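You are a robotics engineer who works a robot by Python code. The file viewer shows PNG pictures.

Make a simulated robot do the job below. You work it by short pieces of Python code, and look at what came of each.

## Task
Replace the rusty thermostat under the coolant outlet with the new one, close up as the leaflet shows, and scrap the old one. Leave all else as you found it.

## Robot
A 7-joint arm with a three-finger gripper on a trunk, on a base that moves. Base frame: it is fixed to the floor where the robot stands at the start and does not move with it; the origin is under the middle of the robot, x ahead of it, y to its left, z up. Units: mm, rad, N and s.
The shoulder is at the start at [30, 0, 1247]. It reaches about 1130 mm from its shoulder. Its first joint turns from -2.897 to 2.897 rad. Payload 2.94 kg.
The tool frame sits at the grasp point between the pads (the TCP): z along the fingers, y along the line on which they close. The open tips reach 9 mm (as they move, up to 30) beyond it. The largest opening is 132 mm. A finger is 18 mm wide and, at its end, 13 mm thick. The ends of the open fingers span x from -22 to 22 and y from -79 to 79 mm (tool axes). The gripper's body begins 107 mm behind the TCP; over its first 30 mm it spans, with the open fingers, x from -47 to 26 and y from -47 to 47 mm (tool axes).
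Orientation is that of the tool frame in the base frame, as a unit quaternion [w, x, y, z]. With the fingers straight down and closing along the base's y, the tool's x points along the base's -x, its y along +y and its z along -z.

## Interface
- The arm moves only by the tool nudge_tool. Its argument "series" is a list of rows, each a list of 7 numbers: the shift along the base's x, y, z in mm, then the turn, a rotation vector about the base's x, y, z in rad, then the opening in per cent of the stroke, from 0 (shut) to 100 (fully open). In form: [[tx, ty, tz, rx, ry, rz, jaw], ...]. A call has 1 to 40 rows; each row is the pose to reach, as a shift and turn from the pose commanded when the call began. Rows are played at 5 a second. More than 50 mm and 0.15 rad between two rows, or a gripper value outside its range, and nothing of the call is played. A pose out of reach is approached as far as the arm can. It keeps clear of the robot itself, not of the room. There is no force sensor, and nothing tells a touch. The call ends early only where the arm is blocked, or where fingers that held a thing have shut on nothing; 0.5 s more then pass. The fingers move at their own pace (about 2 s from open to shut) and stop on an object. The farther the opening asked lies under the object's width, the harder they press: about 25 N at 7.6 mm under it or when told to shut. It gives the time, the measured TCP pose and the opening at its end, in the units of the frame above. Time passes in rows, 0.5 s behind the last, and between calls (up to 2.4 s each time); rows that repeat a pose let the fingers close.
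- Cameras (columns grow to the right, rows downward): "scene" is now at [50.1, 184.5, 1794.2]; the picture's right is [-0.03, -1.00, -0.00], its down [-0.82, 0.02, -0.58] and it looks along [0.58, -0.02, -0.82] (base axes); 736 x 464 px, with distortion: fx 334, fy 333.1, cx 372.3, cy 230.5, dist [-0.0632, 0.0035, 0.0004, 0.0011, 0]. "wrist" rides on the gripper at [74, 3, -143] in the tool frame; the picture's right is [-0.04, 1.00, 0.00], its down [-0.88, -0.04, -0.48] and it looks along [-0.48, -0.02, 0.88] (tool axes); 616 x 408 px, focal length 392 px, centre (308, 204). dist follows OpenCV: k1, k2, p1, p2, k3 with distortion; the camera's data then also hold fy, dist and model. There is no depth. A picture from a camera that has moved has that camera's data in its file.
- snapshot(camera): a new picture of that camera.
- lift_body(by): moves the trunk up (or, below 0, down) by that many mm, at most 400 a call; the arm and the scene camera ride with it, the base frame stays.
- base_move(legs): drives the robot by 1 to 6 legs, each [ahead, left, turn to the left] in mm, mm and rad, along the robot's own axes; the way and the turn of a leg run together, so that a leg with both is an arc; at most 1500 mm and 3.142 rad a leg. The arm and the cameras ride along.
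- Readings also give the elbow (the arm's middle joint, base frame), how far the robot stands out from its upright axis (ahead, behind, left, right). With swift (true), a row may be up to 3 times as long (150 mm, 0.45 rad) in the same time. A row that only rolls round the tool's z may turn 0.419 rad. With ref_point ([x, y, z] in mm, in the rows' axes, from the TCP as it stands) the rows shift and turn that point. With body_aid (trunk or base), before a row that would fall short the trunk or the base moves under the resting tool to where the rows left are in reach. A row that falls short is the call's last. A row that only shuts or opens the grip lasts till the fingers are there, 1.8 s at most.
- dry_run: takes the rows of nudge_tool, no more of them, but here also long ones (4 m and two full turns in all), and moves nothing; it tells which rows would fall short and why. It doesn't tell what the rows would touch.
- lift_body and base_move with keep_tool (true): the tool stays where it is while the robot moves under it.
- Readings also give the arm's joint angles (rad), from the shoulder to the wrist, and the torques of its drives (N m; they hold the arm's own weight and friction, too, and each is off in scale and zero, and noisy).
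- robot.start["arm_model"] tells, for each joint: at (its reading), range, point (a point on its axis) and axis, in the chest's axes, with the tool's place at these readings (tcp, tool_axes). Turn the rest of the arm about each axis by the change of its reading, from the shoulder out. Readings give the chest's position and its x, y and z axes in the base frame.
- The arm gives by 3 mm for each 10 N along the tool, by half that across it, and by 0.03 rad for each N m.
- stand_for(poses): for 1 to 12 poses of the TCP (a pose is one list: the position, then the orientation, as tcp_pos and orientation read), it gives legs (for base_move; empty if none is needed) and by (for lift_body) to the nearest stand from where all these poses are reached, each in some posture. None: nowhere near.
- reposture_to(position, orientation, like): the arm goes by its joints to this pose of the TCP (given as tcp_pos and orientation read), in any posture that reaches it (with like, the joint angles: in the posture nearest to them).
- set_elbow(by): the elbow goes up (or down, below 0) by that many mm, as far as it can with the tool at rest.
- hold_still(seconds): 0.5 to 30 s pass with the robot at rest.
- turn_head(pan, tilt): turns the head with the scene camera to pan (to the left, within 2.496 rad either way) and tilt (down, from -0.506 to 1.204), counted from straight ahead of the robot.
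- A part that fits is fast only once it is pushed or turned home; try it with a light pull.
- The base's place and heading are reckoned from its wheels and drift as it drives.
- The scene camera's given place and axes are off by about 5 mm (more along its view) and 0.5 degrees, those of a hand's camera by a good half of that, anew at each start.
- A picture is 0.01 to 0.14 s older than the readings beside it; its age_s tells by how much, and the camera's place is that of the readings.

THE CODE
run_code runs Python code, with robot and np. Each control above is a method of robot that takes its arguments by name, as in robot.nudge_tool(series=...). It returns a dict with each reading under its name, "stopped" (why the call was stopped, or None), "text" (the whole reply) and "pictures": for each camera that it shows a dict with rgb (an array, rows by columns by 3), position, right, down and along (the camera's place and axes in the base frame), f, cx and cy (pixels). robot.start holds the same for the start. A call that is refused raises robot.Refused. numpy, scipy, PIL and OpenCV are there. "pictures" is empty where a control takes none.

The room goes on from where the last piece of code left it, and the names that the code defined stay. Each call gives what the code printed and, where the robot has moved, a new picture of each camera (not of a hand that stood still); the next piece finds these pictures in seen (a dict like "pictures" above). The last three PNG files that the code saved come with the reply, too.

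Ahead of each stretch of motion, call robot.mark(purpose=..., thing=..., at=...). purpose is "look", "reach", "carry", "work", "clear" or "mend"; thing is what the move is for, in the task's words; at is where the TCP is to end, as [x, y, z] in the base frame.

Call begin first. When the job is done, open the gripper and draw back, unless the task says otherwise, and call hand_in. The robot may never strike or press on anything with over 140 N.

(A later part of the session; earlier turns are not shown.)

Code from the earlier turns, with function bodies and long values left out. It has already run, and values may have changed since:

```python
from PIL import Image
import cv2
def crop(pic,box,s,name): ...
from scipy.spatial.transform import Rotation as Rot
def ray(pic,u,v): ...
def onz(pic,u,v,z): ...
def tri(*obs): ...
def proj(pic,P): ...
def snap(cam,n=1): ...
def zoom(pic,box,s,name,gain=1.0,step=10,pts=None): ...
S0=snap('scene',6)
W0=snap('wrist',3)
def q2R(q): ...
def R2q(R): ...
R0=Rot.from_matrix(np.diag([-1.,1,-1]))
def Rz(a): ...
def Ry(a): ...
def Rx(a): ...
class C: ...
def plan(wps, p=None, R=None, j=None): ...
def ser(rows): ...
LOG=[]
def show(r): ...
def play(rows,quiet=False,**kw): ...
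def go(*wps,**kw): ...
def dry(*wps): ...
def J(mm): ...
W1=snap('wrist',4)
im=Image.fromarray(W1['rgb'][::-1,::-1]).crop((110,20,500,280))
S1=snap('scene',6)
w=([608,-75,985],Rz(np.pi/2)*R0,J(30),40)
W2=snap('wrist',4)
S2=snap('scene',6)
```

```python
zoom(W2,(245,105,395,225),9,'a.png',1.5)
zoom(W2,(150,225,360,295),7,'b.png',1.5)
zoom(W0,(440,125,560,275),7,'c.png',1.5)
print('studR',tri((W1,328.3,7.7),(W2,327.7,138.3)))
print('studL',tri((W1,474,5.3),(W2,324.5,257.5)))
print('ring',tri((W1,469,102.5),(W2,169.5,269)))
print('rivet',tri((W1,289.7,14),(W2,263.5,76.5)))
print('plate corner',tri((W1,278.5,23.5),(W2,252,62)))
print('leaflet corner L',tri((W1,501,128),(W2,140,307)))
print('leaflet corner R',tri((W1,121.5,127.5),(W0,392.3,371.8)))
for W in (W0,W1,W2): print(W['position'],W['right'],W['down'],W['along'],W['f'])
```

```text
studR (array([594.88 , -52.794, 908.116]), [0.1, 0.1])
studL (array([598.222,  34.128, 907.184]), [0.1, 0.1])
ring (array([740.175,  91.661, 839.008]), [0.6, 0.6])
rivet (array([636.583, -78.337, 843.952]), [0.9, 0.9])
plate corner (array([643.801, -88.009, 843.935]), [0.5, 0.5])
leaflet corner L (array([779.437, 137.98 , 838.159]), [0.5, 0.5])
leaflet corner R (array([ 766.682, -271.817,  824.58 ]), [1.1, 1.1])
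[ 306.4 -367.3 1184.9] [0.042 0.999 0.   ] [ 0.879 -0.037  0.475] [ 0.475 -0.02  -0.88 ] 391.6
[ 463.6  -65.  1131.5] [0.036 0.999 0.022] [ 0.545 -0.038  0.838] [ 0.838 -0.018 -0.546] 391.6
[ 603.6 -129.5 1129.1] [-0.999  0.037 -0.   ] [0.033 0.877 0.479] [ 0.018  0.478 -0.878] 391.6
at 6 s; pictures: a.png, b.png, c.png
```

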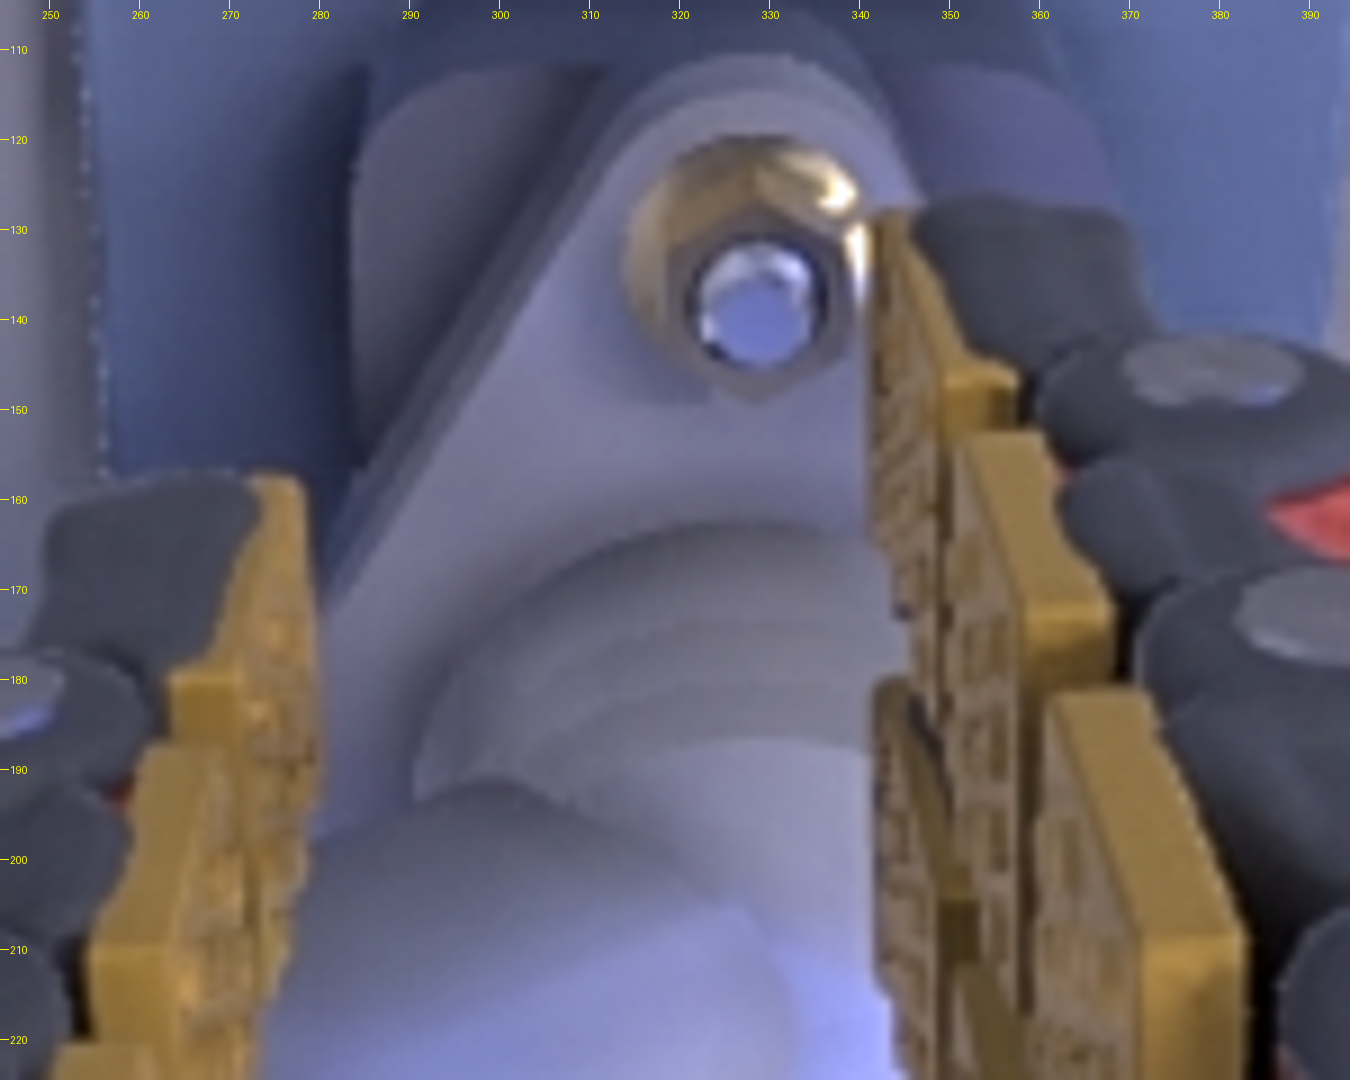

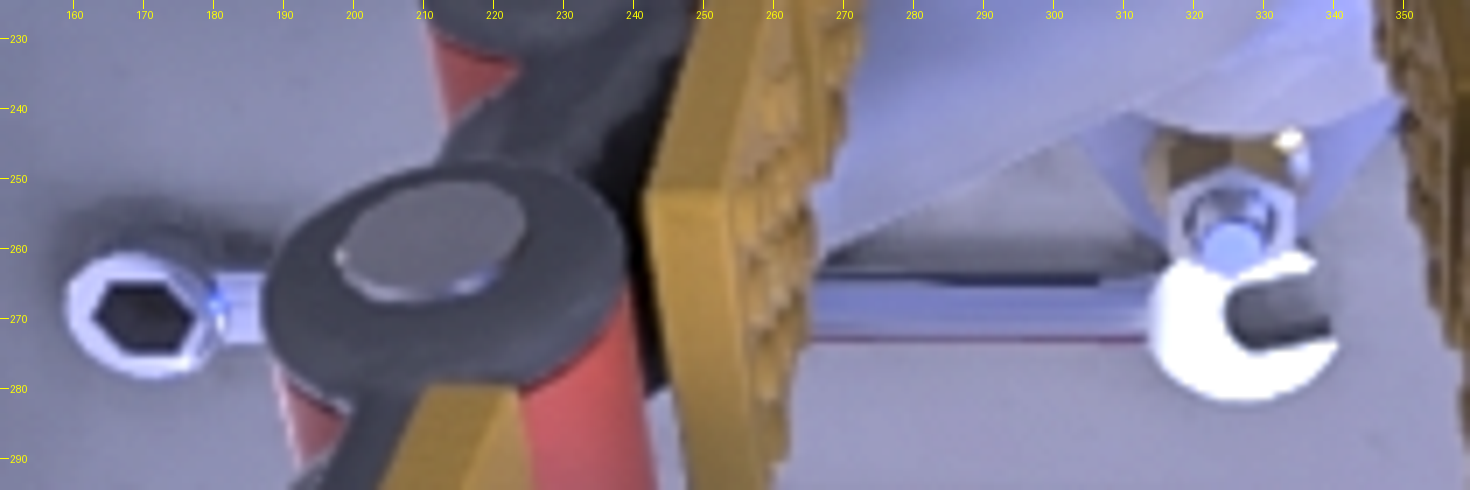

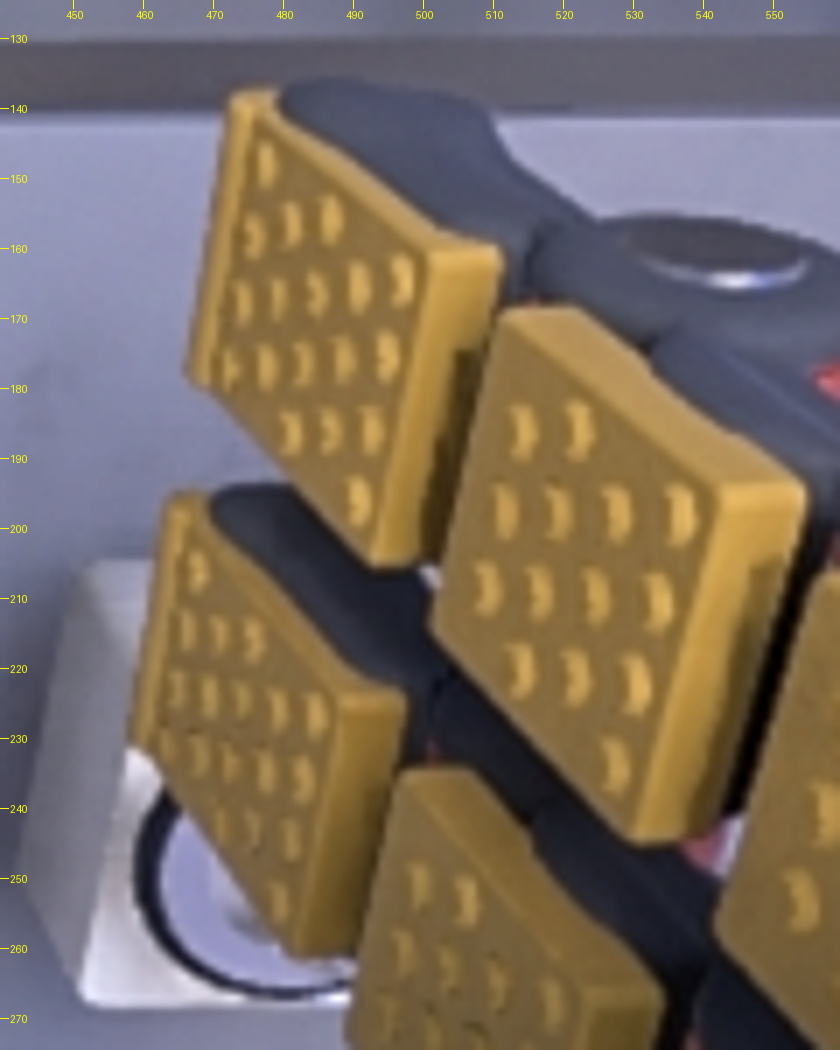

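```python
# rectify leaflet plane for each view and match patches
def rectify(pic,O,ex,ey,nx,ny,res):
    gx,gy=np.meshgrid(np.arange(nx),np.arange(ny))
    P=O+gx[...,None]*res*ex+gy[...,None]*res*ey
    uv=proj(pic,P).astype(np.float32)
    return cv2.remap(pic['rgb'],uv[...,0],uv[...,1],cv2.INTER_CUBIC),uv
print(tri((W1,334,173),(W2,37,152)), tri((W1,453,206),(W2,37,319)))
O=np.array([440.,-420,833]);ex=np.array([0,1.,0]);ey=np.array([1.,0,0])
ims=[rectify(W,O,ex,ey,760,400,1.0)[0][::-1,::-1] for W in (S0,W0,W1,W2)]
Image.fromarray(np.clip(np.vstack([np.hstack(ims[:2]),np.hstack(ims[2:])])*1.4,0,255).astype(np.uint8)).save('a.png')
zoom(W1,(0,0,270,235),5,'b.png',1.2)
zoom(W2,(0,0,200,340),4,'c.png',1.2)
```

```text
(array([784.83 , -43.749, 886.215]), [0.9, 0.9]) (array([815.827,  79.983, 911.517]), [0.0, 0.0])
at 6 s; pictures: a.png, b.png, c.png
```

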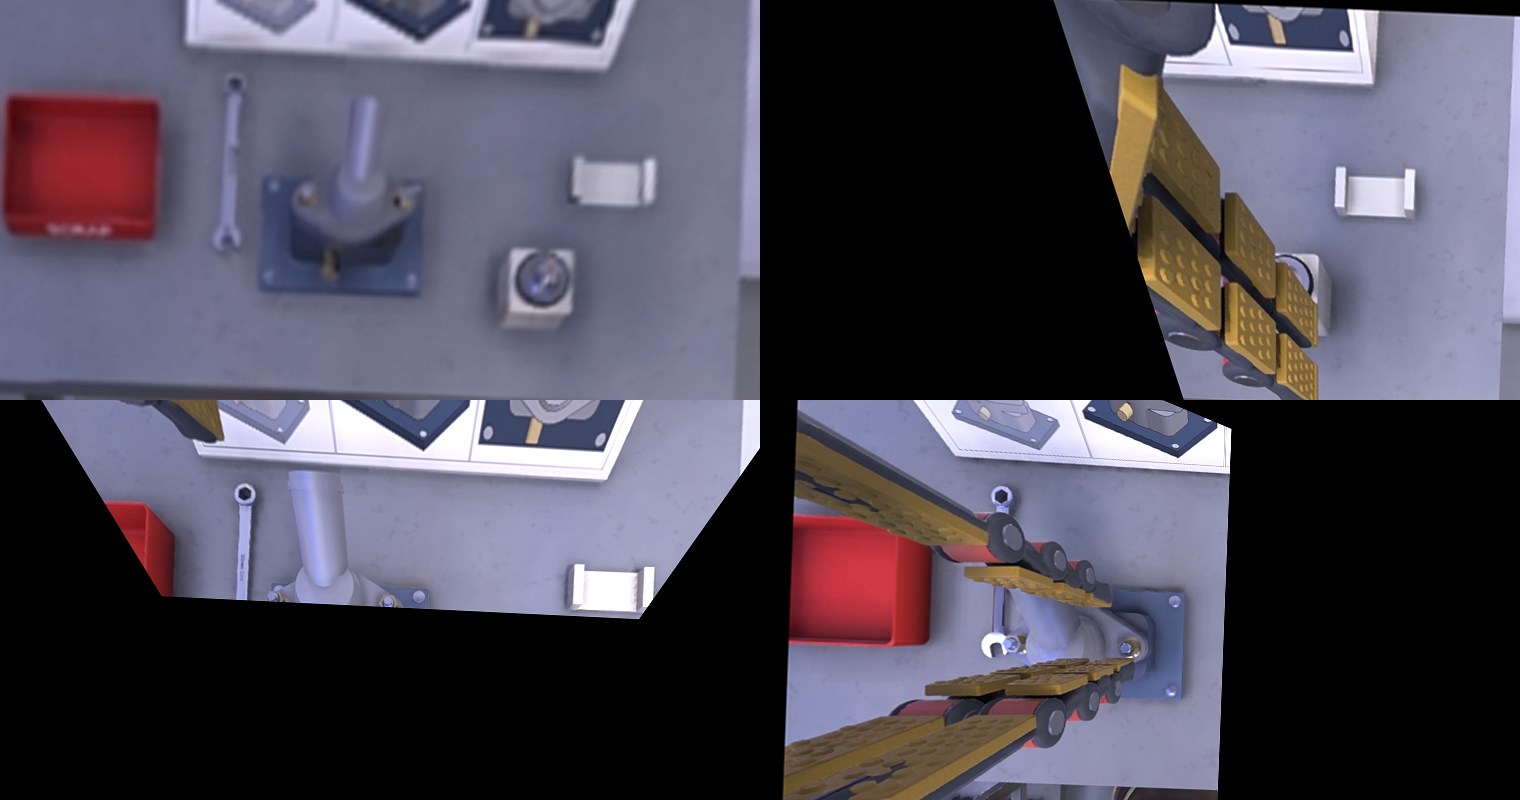

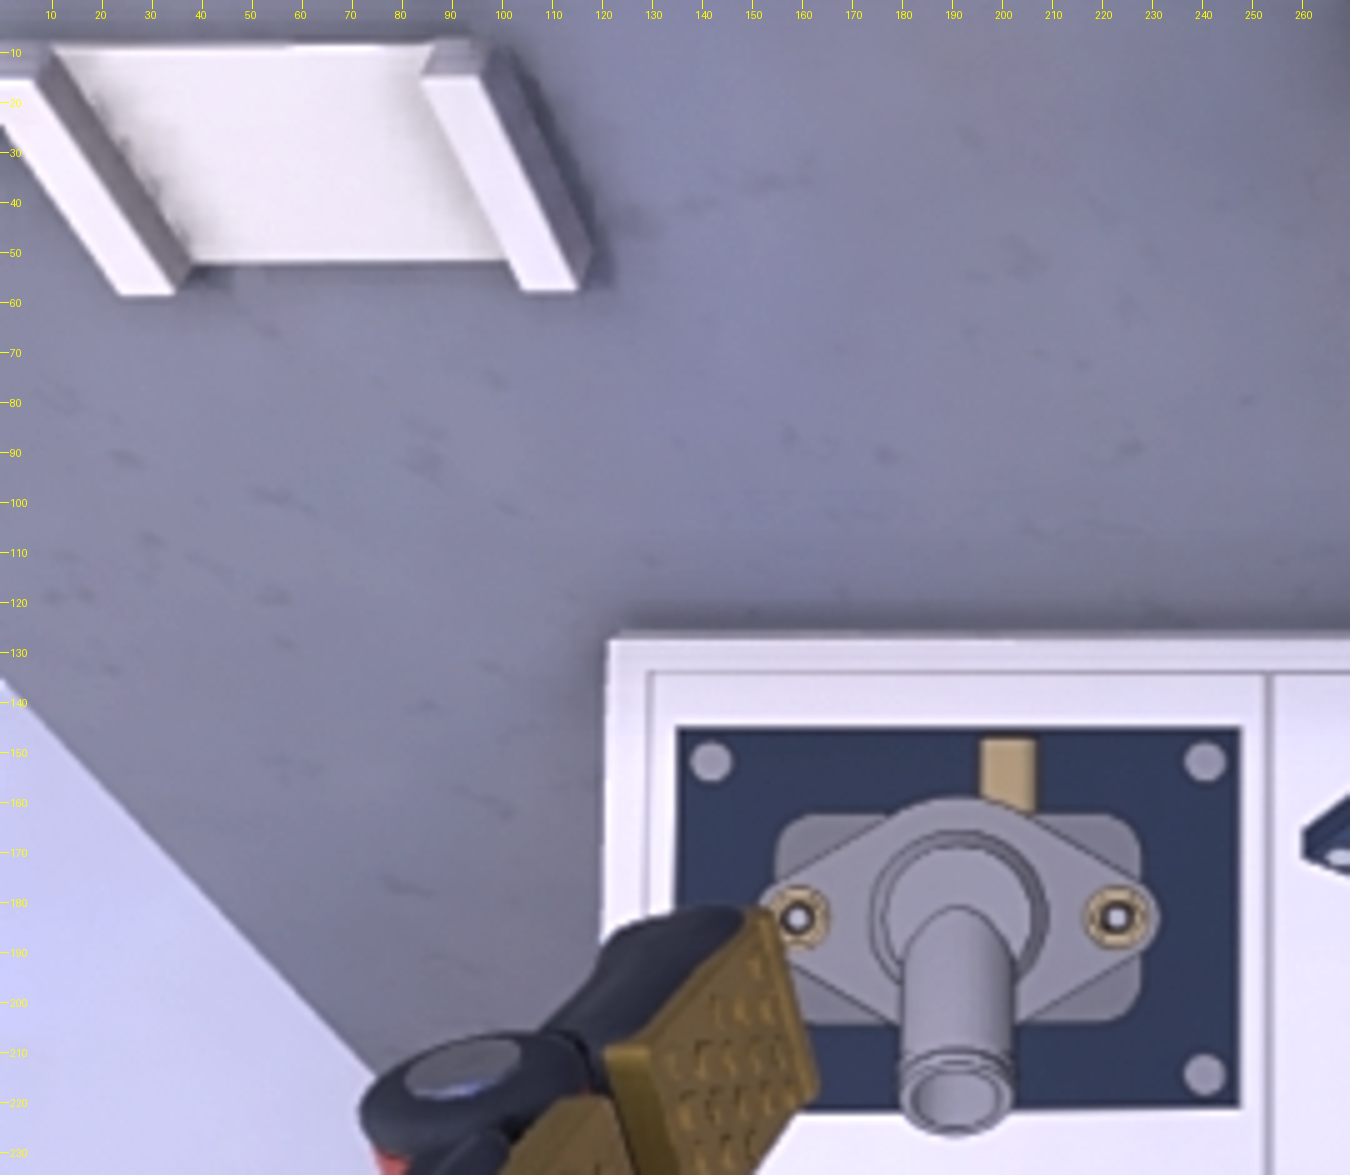

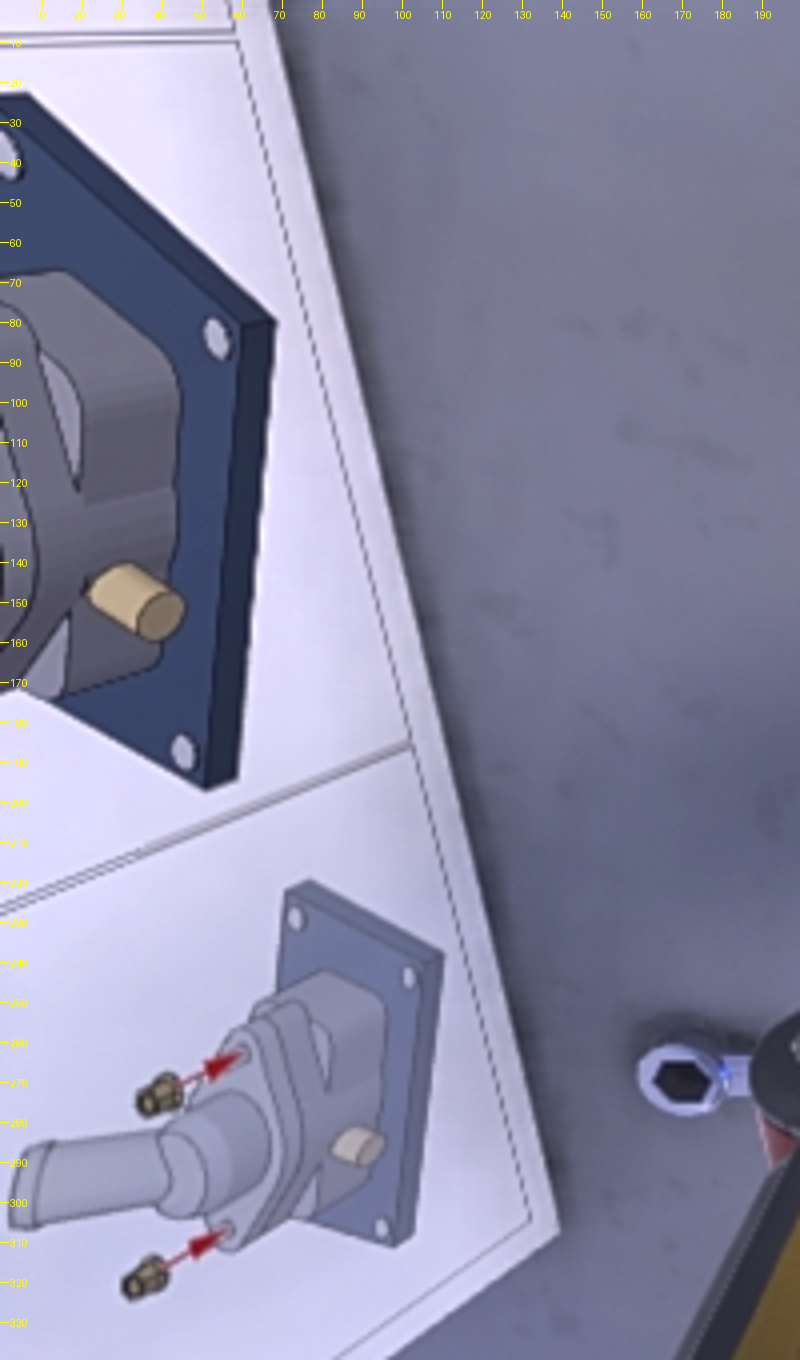

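```python
from scipy.optimize import least_squares
def rays(pic,uv):
    uv=np.asarray(uv,float)
    if 'dist' in pic:
        K=np.array([[pic['f'],0,pic['cx']],[0,pic['fy'],pic['cy']],[0,0,1]])
        xy=cv2.undistortPoints(uv.reshape(-1,1,2),K,np.array(pic['dist'])).reshape(uv.shape)
    else: xy=(uv-[pic['cx'],pic['cy']])/pic['f']
    return xy[...,:1]*pic['right']+xy[...,1:]*pic['down']+pic['along']
def onplane(pic,uv,P0,n):
    d=rays(pic,uv);t=((np.array(P0)-pic['position'])@n)/(d@n);return pic['position']+d*t[...,None]
def gray(p): return p['rgb'].astype(np.float32).mean(2)
def match(A,B,u,v,P0,n,h=10,s=14,blur=0,hp=0):
    g=np.stack(np.meshgrid(np.arange(u-h-s,u+h+s+1),np.arange(v-h-s,v+h+s+1)),-1)
    uv=proj(B,onplane(A,g,P0,n)).astype(np.float32)
    b=cv2.remap(gray(B),uv[...,0],uv[...,1],cv2.INTER_CUBIC,borderMode=cv2.BORDER_REPLICATE)
    a=gray(A)
    if blur: a=cv2.GaussianBlur(a,(0,0),blur)
    if hp:
        a=cv2.GaussianBlur(a,(0,0),1)-cv2.GaussianBlur(a,(0,0),hp);b=cv2.GaussianBlur(b,(0,0),1)-cv2.GaussianBlur(b,(0,0),hp)
    a=a[v-h:v+h+1,u-h:u+h+1]
    m=cv2.matchTemplate(b,a,cv2.TM_CCOEFF_NORMED);j,i=np.unravel_index(m.argmax(),m.shape)
    if min(i,j)==0 or max(i,j)>=2*s: return None,0
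    dx=.5*(m[j,i-1]-m[j,i+1])/(m[j,i-1]-2*m[j,i]+m[j,i+1]);dy=.5*(m[j-1,i]-m[j+1,i])/(m[j-1,i]-2*m[j,i]+m[j+1,i])
    q=proj(B,onplane(A,np.array([[u+i-s+dx,v+j-s+dy]]),P0,n))[0]
    H,Wd=B['rgb'].shape[:2]
    if not(6<q[0]<Wd-6 and 6<q[1]<H-6): return None,0
    return q,float(m.max())
top=tri((W1,497,398),(S0,381,133));print(top)
LP0=np.array([773.,-60,830]);ly=np.array([0.036,1,0]);lz=top[0]-LP0;Ln=np.cross(ly,lz);Ln/=np.linalg.norm(Ln);print(Ln)
PICS=dict(S0=S0,W0=W0,W1=W1,W2=W2)
TR={}
for (u,v) in [(138,149),(200,152),(243,149),(124,130),(298,146),(334,173),(364,176),(376,136),(420,144),(420,189),(452,168),(453,201),(428,214),(396,163),(265,170),(300,236),(317,325),(440,328),(184,333),(396,240),(272,365),(146,368),(240,214),(330,390),(440,390),(230,392),(485,302)]:
    t={'W1':(u,v)}
    for k,bl in (('W0',0),('W2',0),('S0',2.2)):
        q,c=match(W1,PICS[k],u,v,LP0,Ln,h=8 if k!='S0' else 14,blur=bl)
        if c>0.85:t[k]=tuple(np.round(q,2))
    if len(t)>1:
        TR['L%d_%d'%(u,v)]=t;print((u,v),list(t),tri(*[(PICS[k],*t[k]) for k in t]))
Z=np.array([0,0,1.])
for u in range(20,360,25):
  for v in (40,65,90,110,150):
    t={'W1':(u,v)}
    if v>100 and u>100 or (u<140 and v<80):continue
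    for k in('W0','W2'):
        q,c=match(W1,PICS[k],u,v,[0,0,825],Z,h=14,hp=5)
        if c>0.8:t[k]=tuple(np.round(q,2))
    if len(t)>1:
        TR['T%d_%d'%(u,v)]=t;print('T',(u,v),list(t),tri(*[(PICS[k],*t[k]) for k in t]))
```

```text
(array([ 952.593,  129.543, 1078.626]), [1.1, 1.1])
[ 0.821 -0.03  -0.57 ]
(138, 149) ['W1', 'W0', 'S0'] (array([ 784.725, -254.029,  843.905]), [2.9, 3.1, 4.4])
(200, 152) ['W1', 'W0', 'S0'] (array([ 792.285, -187.393,  845.429]), [3.2, 3.7, 5.0])
(243, 149) ['W1', 'W0', 'S0'] (array([ 793.513, -140.411,  842.313]), [2.9, 3.3, 4.3])
(124, 130) ['W1', 'W0', 'S0'] (array([ 773.069, -269.14 ,  826.023]), [2.6, 3.0, 4.4])
(298, 146) ['W1', 'W2', 'S0'] (array([786.499, -78.261, 847.545]), [3.5, 5.0, 6.9])
(334, 173) ['W1', 'W2', 'S0'] (array([807.101, -39.762, 869.838]), [3.5, 5.8, 6.7])
(364, 176) ['W1', 'W2', 'S0'] (array([811.801,  -6.517, 871.993]), [3.6, 5.9, 6.7])
(376, 136) ['W1', 'S0'] (array([807.156,   8.048, 818.471]), [1.8, 1.8])
(420, 144) ['W1', 'W2', 'S0'] (array([797.229,  57.697, 841.553]), [3.8, 5.6, 6.4])
(420, 189) ['W1', 'W2', 'S0'] (array([824.145,  55.833, 883.491]), [3.8, 6.1, 6.3])
(452, 168) ['W1', 'W2', 'S0'] (array([814.659,  93.388, 863.252]), [4.0, 6.1, 6.4])
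(453, 201) ['W1', 'W2'] (array([814.873,  81.189, 906.342]), [0.5, 0.5])
(428, 214) ['W1', 'W2', 'S0'] (array([839.938,  63.707, 906.981]), [3.8, 6.6, 6.6])
(396, 163) ['W1', 'W2', 'S0'] (array([806.974,  30.039, 859.411]), [3.9, 6.0, 6.8])
(265, 170) ['W1', 'S0'] (array([ 829.387, -123.071,  842.84 ]), [0.1, 0.1])
(300, 236) ['W1', 'S0'] (array([860.887, -83.908, 916.276]), [0.1, 0.1])
(317, 325) ['W1', 'S0'] (array([ 906.969,  -67.771, 1005.262]), [0.3, 0.3])
(440, 328) ['W1', 'S0'] (array([ 916.952,   70.206, 1010.898]), [0.8, 0.8])
(184, 333) ['W1', 'S0'] (array([ 898.891, -213.229, 1011.598]), [1.9, 1.9])
(396, 240) ['W1', 'S0'] (array([865.415,  24.896, 924.484]), [1.3, 1.3])
(272, 365) ['W1', 'S0'] (array([ 923.748, -118.733, 1042.829]), [0.9, 0.9])
(146, 368) ['W1', 'S0'] (array([ 914.609, -254.762, 1043.947]), [2.1, 2.1])
(240, 214) ['W1', 'S0'] (array([ 846.626, -151.503,  891.944]), [0.9, 0.9])
(330, 390) ['W1', 'S0'] (array([ 940.159,  -55.875, 1067.698]), [0.5, 0.5])
(440, 390) ['W1', 'S0'] (array([ 948.014,   66.178, 1070.199]), [0.2, 0.2])
(230, 392) ['W1', 'S0'] (array([ 933.534, -164.89 , 1067.561]), [1.4, 1.4])
(485, 302) ['W1', 'S0'] (array([904.816, 122.662, 987.092]), [1.3, 1.3])
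T (20, 90) ['W1', 'W0'] (array([ 714.914, -351.138,  820.164]), [0.8, 0.8])
T (20, 110) ['W1', 'W0'] (array([ 739.77 , -367.307,  820.86 ]), [0.8, 0.8])
T (20, 150) ['W1', 'W0'] (array([ 800.898, -408.394,  818.985]), [1.7, 1.7])
T (45, 90) ['W1', 'W0'] (array([ 716.197, -326.937,  820.23 ]), [0.8, 0.8])
T (45, 110) ['W1', 'W0'] (array([ 741.36 , -342.027,  820.713]), [0.8, 0.8])
T (45, 150) ['W1', 'W0'] (array([ 803.171, -379.871,  819.663]), [0.8, 0.8])
T (70, 90) ['W1', 'W0'] (array([ 717.569, -302.75 ,  820.152]), [0.8, 0.8])
T (70, 110) ['W1', 'W0'] (array([ 743.855, -317.452,  819.508]), [0.8, 0.8])
T (70, 150) ['W1', 'W0'] (array([ 803.945, -350.249,  820.618]), [0.8, 0.8])
T (95, 90) ['W1', 'W0'] (array([ 719.159, -278.652,  819.795]), [0.8, 0.8])
T (95, 110) ['W1', 'W0'] (array([ 744.596, -291.215,  820.027]), [1.0, 1.0])
T (170, 90) ['W1', 'W0'] (array([ 723.362, -205.193,  819.447]), [0.9, 0.9])
T (195, 40) ['W1', 'W0'] (array([ 670.385, -165.406,  818.693]), [0.8, 0.8])
T (195, 65) ['W1', 'W0'] (array([ 695.986, -172.54 ,  818.642]), [1.0, 1.0])
T (220, 65) ['W1', 'W0'] (array([ 697.527, -149.339,  818.398]), [0.9, 0.9])
T (295, 40) ['W1', 'W2'] (array([659.446, -76.948, 842.288]), [0.5, 0.5])
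T (295, 65) ['W1', 'W2'] (array([692.151, -77.811, 832.375]), [0.8, 0.8])
T (295, 90) ['W1', 'W2'] (array([720.074, -79.55 , 833.254]), [0.9, 0.9])
T (320, 40) ['W1', 'W2'] (array([661.164, -58.48 , 839.288]), [3.0, 3.0])
T (320, 65) ['W1', 'W2'] (array([692.442, -55.247, 833.56 ]), [0.8, 0.8])
T (320, 90) ['W1', 'W2'] (array([721.672, -55.492, 832.933]), [0.8, 0.8])
T (345, 65) ['W1', 'W2'] (array([694.223, -32.58 , 832.794]), [0.7, 0.7])
T (345, 90) ['W1', 'W2'] (array([722.734, -31.306, 833.294]), [0.8, 0.8])
at 6 s; pictures: none, as the robot has not moved
```

```python
def camR(p): 
    M=np.stack([p['right'],p['down'],p['along']],1);return Rot.from_matrix(M)
for W,r in ((W0,robot.start),(W1,LOG[0]),(W2,LOG[1])):
    Rt=q2R(r['orientation']);print(Rt.inv().apply(W['position']-np.array(r['tcp_pos'])),(Rt.inv()*camR(W)).as_rotvec())
r=robot.snapshot(camera='wrist');print(r['text'])
```

```text
[  73.608    3.753 -141.5  ] [-0.382 -0.398  1.575]
[  75.317    4.258 -143.383] [-0.383 -0.4    1.578]
[  73.076    4.213 -142.109] [-0.385 -0.4    1.578]
taken
at 6 s; pictures: none, as the robot has not moved
```

```python
print(r.keys(), r['pictures']['wrist']['position'], W2['position'], seen['wrist']['position'])
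d=robot.dry_run(series=[[0,0,0,0,0,0,C.j]]);print(d)
for W,p,R in ((W0,[380,-371.2,1043.4],q2R(robot.start['orientation'])),(W1,[600,-70,1040],Ry(-.5)*R0),(W2,[608,-58,985],Rz(np.pi/2)*R0)):
    print(R.inv().apply(W['position']-np.array(p)),(R.inv()*camR(W)).as_rotvec())
zoom(W0,(100,170,180,260),12,'a.png',1.4)
```

```text
dict_keys(['stopped', 'text', 'taken', 'pictures']) [ 603.6 -129.5 1129.1] [ 603.6 -129.5 1129.1] [ 603.6 -129.5 1129.1]
{'stopped': None, 'text': 'every row is in reach', 'every row is in reach': '', 'pictures': {}}
[  73.608    3.753 -141.5  ] [-0.382 -0.398  1.575]
[  75.835    5.    -145.692] [-0.383 -0.396  1.577]
[  71.5    4.4 -144.1] [-0.386 -0.401  1.572]
at 6 s; pictures: scene, wrist, a.png
```

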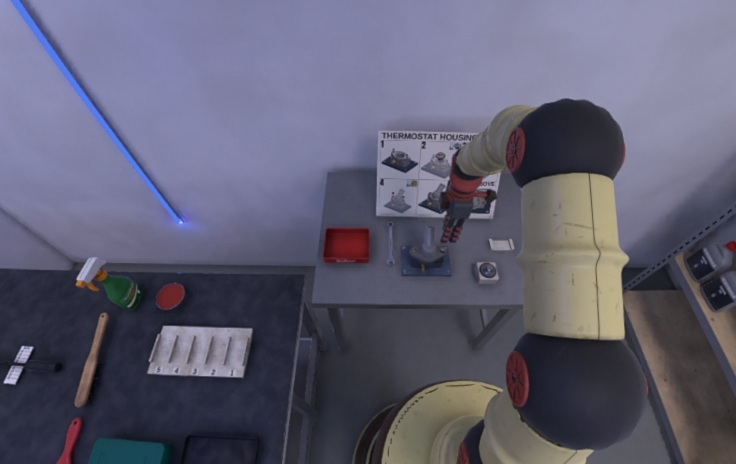

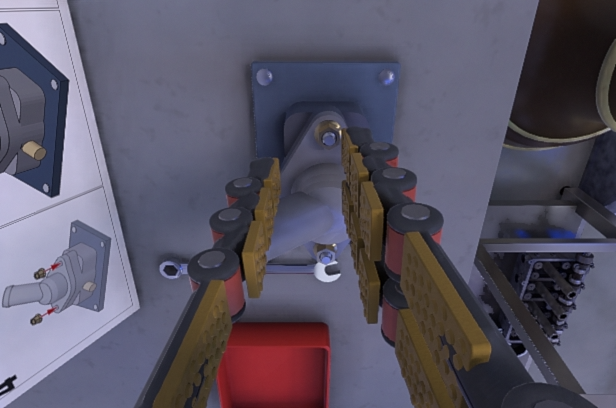

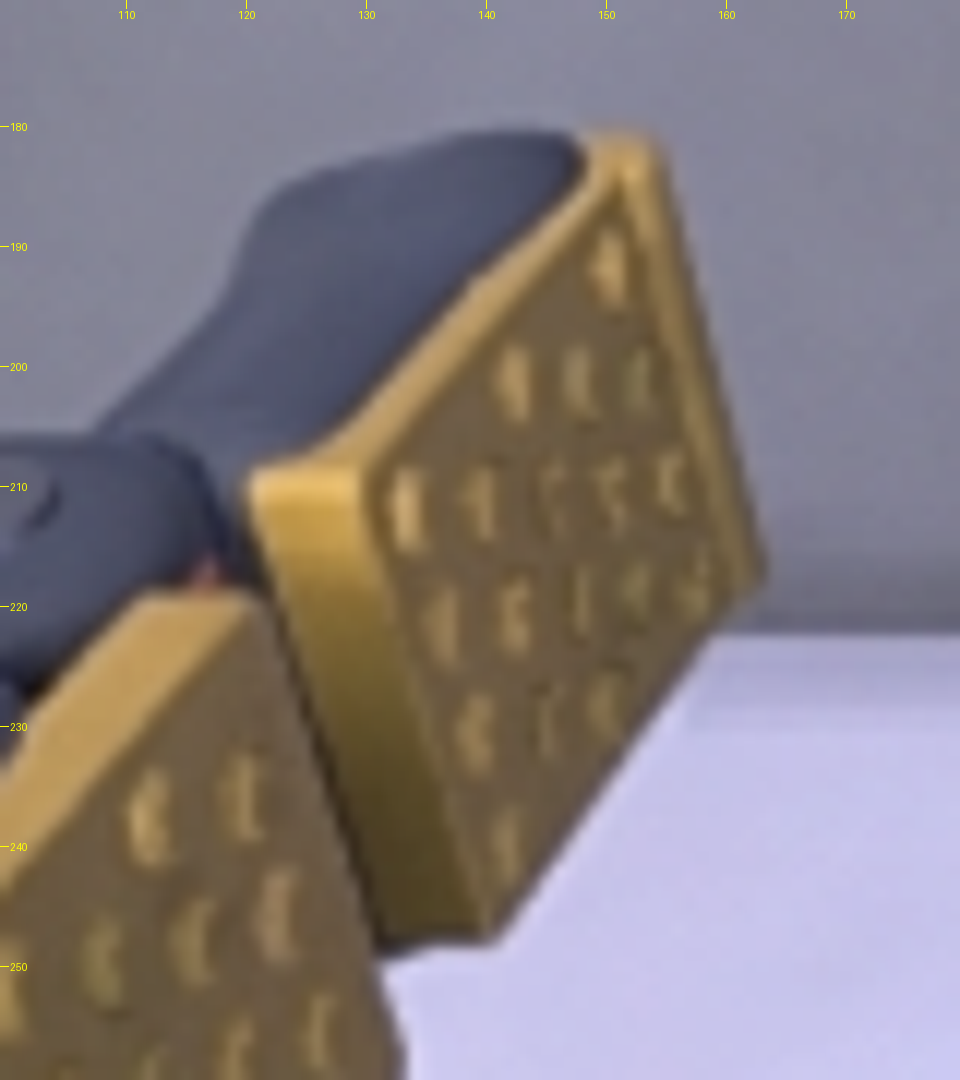

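```python
MN_p=np.array([74,3.5,-142.6]);MN_R=Rot.from_rotvec([-0.383,-0.399,1.577])
def toolprior(W,r):
    Rc=camR(W)*MN_R.inv();Rt=q2R(r['orientation'])
    R=Rot.from_rotvec((Rc*Rt.inv()).as_rotvec()*.5)*Rt
    p=.5*(W['position']-R.apply(MN_p))+.5*np.array(r['tcp_pos'])
    W['tp'],W['tR']=p,R
toolprior(W0,robot.start);toolprior(W1,LOG[0]);toolprior(W2,LOG[1])
TR={k:v for k,v in TR.items() if k not in('T295_40','T320_40','T20_150')}
TR.update(studR=dict(W1=(328.3,7.7),W2=(328.7,140)),studL=dict(W1=(474,5.3),W2=(325,259.7)),
 ring=dict(W1=(469,102.5),W2=(169.7,269.7),S0=(389.3,223.3)),
 riv1=dict(W1=(289.7,14),W2=(263.5,76.5),S0=(443.7,247.5)),riv2=dict(W2=(386,76.5),S0=(446.8,271.2)),
 cr1=dict(W0=(362.3,326),W1=(23.7,58.5),S0=(510.3,238)),cr2=dict(W0=(426.5,325.7),W1=(115,57.5),S0=(487.5,238.2)),cr3=dict(W0=(431.3,301),W1=(95,14.5)),
 Tcorner=dict(W0=(280,142.3),S0=(555.3,303.8)),boxc=dict(S0=(494,261.3),W0=(451,268)),
 pc1=dict(W1=(278.5,23.5),W2=(252,62)),pc2=dict(W2=(399,62.3),S0=(450.2,274.3)))
PAD=[((22,66,9),(472.3,137.5)),((4,66,9),(466,179)),((-4,66,9),(463.3,195)),((-22,66,9),(457.5,232)),((9,-66,9),(154,180.5)),((-9,-66,9),(163.5,218.3))]
def mk(pic,p,R,f=None):
    q=dict(pic);M=R.as_matrix();q.update(position=p,right=M[:,0],down=M[:,1],along=M[:,2]);
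    if f:q['f']=f
    return q
def BA(usepad=True,sf=0.3,verbose=True,extra=None):
    ks=list(PICS);ts=list(TR)
    X0=np.array([tri(*[(PICS[k],*TR[t][k]) for k in TR[t]])[0] for t in ts])
    x0=np.r_[np.zeros(14+6*len(ks)),X0.ravel()];x0[13]=825
    idx={k:[i for i,t in enumerate(ts) if k in TR[t]] for k in ks}
    ob={k:np.array([TR[ts[i]][k] for i in idx[k]]) for k in ks}
    isT=[i for i,t in enumerate(ts) if t[0]=='T']
    def cams(x):
        mp=MN_p+x[:3];mR=MN_R*Rot.from_rotvec(x[3:6]);o={}
        for i,k in enumerate(ks):
            e=x[14+6*i:20+6*i];P=PICS[k]
            if k[0]=='W':
                R=Rot.from_rotvec(e[3:])*P['tR'];o[k]=mk(P,P['tp']+e[:3]+R.apply(mp),R*mR,391.6+x[12])
            else:
                o[k]=mk(P,P['position']+e[:3]+camR(P).apply(x[6:9]),Rot.from_rotvec(e[3:])*camR(P)*Rot.from_rotvec(x[9:12]))
        return o,mp,mR
    def res(x):
        o,mp,mR=cams(x);X=x[14+6*len(ks):].reshape(-1,3)
        R=[x[:3]/3,x[3:6]/.005,x[6:9]/[5,5,8],x[9:12]/.009,[x[12]/sf],(x[14:14+6*len(ks)].reshape(-1,6)/[.5,.5,.5,.0015,.0015,.0015]).ravel(),(X[isT,2]-x[13])/.1]
        for k in ks: R.append(((proj(o[k],X[idx[k]])-ob[k])/.35).ravel())
        if usepad:
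            c=mk(W0,mp,mR,391.6+x[12]);R.append(((proj(c,np.array([a for a,b in PAD]))-np.array([b for a,b in PAD]))/1.5).ravel())
        if extra: R.append(extra(dict(zip(ts,X))))
        return np.concatenate(R)
    s=least_squares(res,x0,loss='soft_l1',f_scale=2,x_scale='jac');x=s.x
    o,mp,mR=cams(x);X=dict(zip(ts,x[14+6*len(ks):].reshape(-1,3)))
    if verbose:
        sd=np.sqrt(np.diag(np.linalg.inv(s.jac.T@s.jac)))
        print('cost',s.cost,len(s.fun)-len(x),'\nmount',x[:3],x[3:6]*1000,'sd',sd[:3],sd[3:6]*1000,'\nscene',x[6:12],'f',x[12],'table',x[13],sd[13])
        print(x[14:14+6*len(ks)].reshape(-1,6))
        c=mk(W0,mp,mR,391.6+x[12]);print('pad res',(proj(c,np.array([a for a,b in PAD]))-np.array([b for a,b in PAD])).ravel())
        for t in ts:
            if t[0] not in 'LT':print(t,X[t])
    return o,mp,mR,391.6+x[12],X
_=BA(False);CAM,MP,MR,MF,X=BA(True)
```

```text
cost 17.08370671922391 111 
mount [ 2.543 -1.001 -2.613] [3.199 1.668 1.929] sd [1.207 0.823 2.43 ] [2.241 2.141 2.438] 
scene [ 7.246  3.138  9.498 -0.005  0.     0.   ] f -0.058294867479361884 table 820.5638500859371 3.538475646557731
[[-0.008 -0.059 -0.043  0.     0.    -0.   ]
 [-0.026  0.035  0.066  0.001  0.     0.   ]
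 [-0.193  0.16   0.661 -0.    -0.    -0.   ]
 [ 0.228 -0.136 -0.701 -0.    -0.    -0.   ]]
pad res [-4.813 -0.482 -4.736 -1.908 -4.605 -1.364 -4.194 -3.665  1.269 -1.527
  0.809 -3.189]
studR [595.235 -52.979 902.312]
studL [598.917  37.105 901.31 ]
ring [747.44   97.801 827.761]
riv1 [639.486 -79.725 832.884]
riv2 [549.188 -75.995 832.041]
cr1 [ 669.472 -316.043  831.744]
cr2 [ 672.478 -236.461  831.917]
cr3 [ 632.815 -234.674  831.74 ]
boxc [ 566.879 -226.92   854.078]
pc1 [646.97  -89.913 833.02 ]
pc2 [539.658 -85.215 829.162]
cost 20.031294772171663 123 
mount [ 2.153 -1.636  0.003] [4.565 0.78  3.253] sd [0.512 0.41  0.57 ] [2.08  1.709 1.748] 
scene [ 6.995  3.083 10.811 -0.006  0.     0.001] f -0.12327442772827166 table 817.1548772911328 1.2814114142388333
[[-0.006 -0.057 -0.046  0.     0.    -0.   ]
 [ 0.109  0.115  0.17   0.001 -0.     0.001]
 [-0.53   0.436  0.483 -0.     0.    -0.   ]
 [ 0.392 -0.513 -0.67  -0.001 -0.    -0.001]]
pad res [-0.483  0.93  -0.634  0.054 -0.595  0.809 -0.37  -1.078  0.854  0.892
  0.585 -0.367]
studR [596.19  -53.349 899.734]
studL [600.081  36.813 898.565]
ring [749.05   97.593 824.316]
riv1 [640.461 -80.166 829.869]
riv2 [550.045 -76.243 828.986]
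cr1 [ 670.247 -317.001  828.42 ]
cr2 [ 673.399 -237.292  828.583]
cr3 [ 633.665 -235.459  828.461]
boxc [ 567.665 -227.575  850.815]
pc1 [647.936 -90.381 830.005]
pc2 [540.482 -85.46  826.108]
at 6 s; pictures: none, as the robot has not moved
```

```python
TC=mk(W0,MP,MR,MF)  # camera in tool frame
def tx(u,v,x): return onplane(TC,np.array([[u,v]]),[x,0,0],np.array([1.,0,0]))[0]
for n,(u,v,x) in dict(tipS=(278.5,157.3,9),tipD=(341.3,127.7,22),backS=(250,161,9),backD=(370,129,22),k1S=(242,182,9),k1S_out=(224.5,188,9),k1D=(379,145.7,22),k1D_out=(397,151,22),k2D=(393.5,173,22),k2D_out=(416,179,22),k3D=(415,212,22),k3D_out=(442,220,22),padtopD=(349.5,146,22),padtopS=(271.5,180,9)).items(): print(n,tx(u,v,x))
print('open',tx(472.3,137.5,22),tx(500,160,22),tx(154,180.5,9),tx(129.5,208.5,9))
SR=X['studR'].copy();SL=X['studL'].copy();HC=(SR+SL)/2;YAW=np.arctan2(-(SL-SR)[0],(SL-SR)[1]);print(HC,YAW)
def circ(c,r,z,n=48):
    a=np.arange(n)*2*np.pi/n;return np.stack([c[0]+r*np.cos(a),c[1]+r*np.sin(a),z+0*a],1)
def hexp(c,z,yaw,af=13,n=4):
    a=yaw+np.pi/6+np.arange(7)*np.pi/3;V=np.stack([c[0]+af/3**.5*np.cos(a),c[1]+af/3**.5*np.sin(a),z+0*a],1)
    return np.concatenate([V[i]+(V[i+1]-V[i])*np.arange(n)[:,None]/n for i in range(6)])
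P=np.concatenate([circ(HC,25,886),circ(HC,25,906),circ(HC,21,914),circ(SR,9,886,24),hexp(SR,896,YAW),circ(SL,9,886,24),hexp(SL,896,YAW),circ(SR,12,886,30),circ(SR,12,878,30)])
zoom(W2,(275,100,375,275),7,'a.png',1.6,pts=proj(CAM['W2'],P))
zoom(W1,(300,0,500,70),7,'b.png',1.5,pts=proj(CAM['W1'],P))
```

```text
tipS [  9.    -14.654  30.927]
tipD [22.    15.067 30.988]
backS [  9.    -27.765  27.765]
backD [22.    27.577 27.198]
k1S [  9.    -28.116   4.629]
k1S_out [  9.    -34.446  -0.464]
k1D [22.    28.027  5.252]
k1D_out [22.    33.797 -1.426]
k2D [ 22.     28.511 -21.751]
k2D_out [ 22.     34.7   -27.229]
k3D [ 22.     29.202 -48.564]
k3D_out [ 22.     35.149 -53.375]
padtopD [22.    16.437  6.385]
padtopS [  9.    -15.932   5.386]
open [22.    66.595 10.084] [ 22.     67.148 -14.482] [  9.    -66.706   9.976] [  9.    -67.287 -14.826]
[598.136  -8.268 899.149] -0.043126430268794015
at 6 s; pictures: a.png, b.png
```

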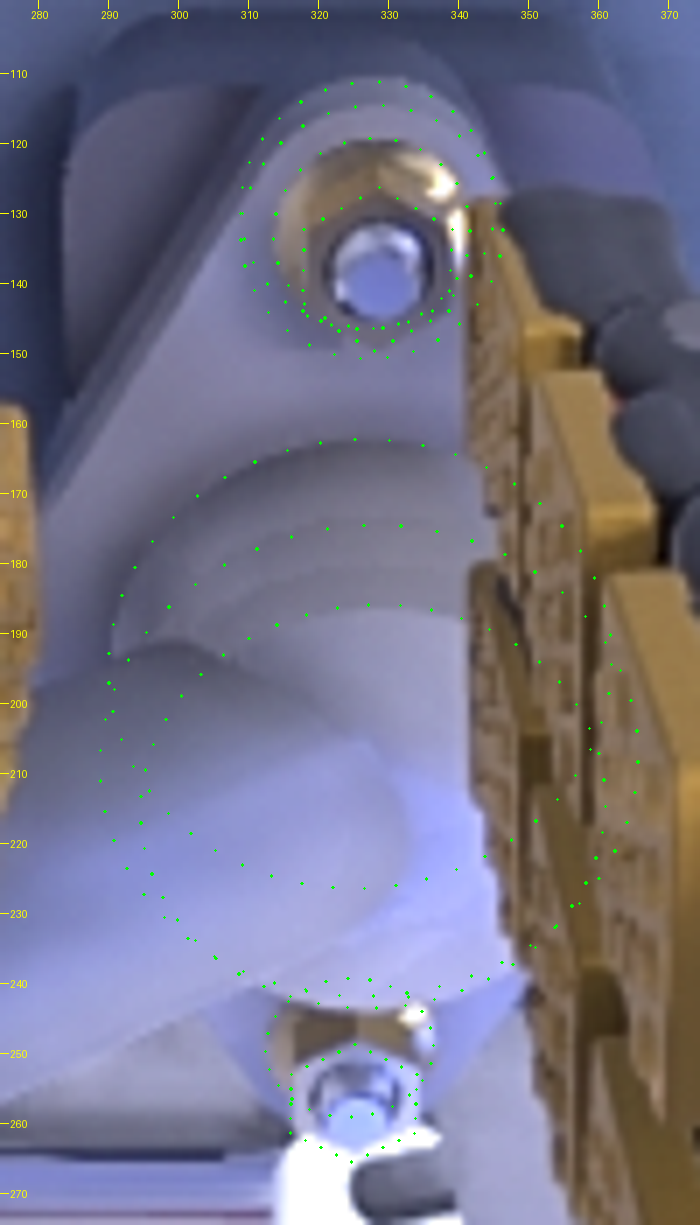

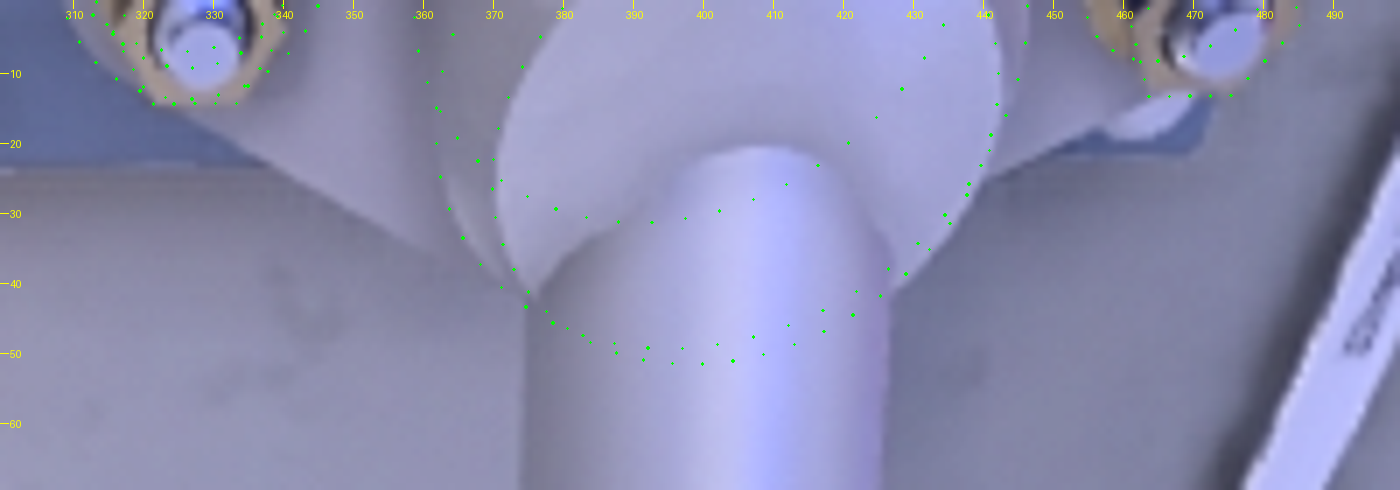

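```python
print(W1['tp']-[600,-70,1040],W2['tp']-C.p,(W2['tR']*C.R.inv()).as_rotvec())
C.p=C.p+[-0.7,1.2,1.5]   # my book-keeping of the commanded pose began from a noisy reading
def Ryaw(a): return Rz(a)*R0
def wpic(n=3,name=None):
    W=snap('wrist',n);toolprior(W,C.r);W['cmd']=(C.p.copy(),C.R);W['w']=C.r['gripper_width']
    if name:PICS[name]=W
    return W
def cal(W): return mk(W,W['tp']+W['tR'].apply(MP),W['tR']*MR,MF)
def nutpose(c,yaw,ztip,off=(-6.5,0)):
    R=Ryaw(yaw);return np.array([c[0],c[1],ztip])-R.apply([off[0],off[1],30]),R
p,R=nutpose(SR,np.pi/2+YAW,905)
robot.mark(purpose='reach',thing='right nut of the coolant outlet',at=list(p-[0,0,15]))
r=go((p,R,J(22),20))
W3=wpic(3,'W3');c=cal(W3)
P=np.concatenate([circ(HC,25,886),circ(SR,9,886,24),hexp(SR,896,YAW),circ(SR,12,886,30),[SR,X['riv1'],X['riv2'],X['ring'],SL]])
zoom(W3,(250,110,380,240),8,'a.png',1.6,pts=proj(c,P))
zoom(W3,(0,0,616,408),2.4,'b.png',1.4,50,pts=proj(c,P))
```

```text
[-2.553  1.525  1.453] [-0.771  2.319  1.885] [ 0.002 -0.001  0.005]
t 7.5 stop None tcp [596.6, -60.4, 933.9] err [ 0.7 -0.6 -1.1] [0.002 0.007 0.001] w 22.0
   q [0.108, 0.379, 0.693, 1.475, 0.005, 0.595, -1.641] tau [-0.36, -27.44, -20.93, -7.15, -0.36, -0.04, -0.05]
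at 7 s; pictures: scene, wrist, a.png, b.png
```

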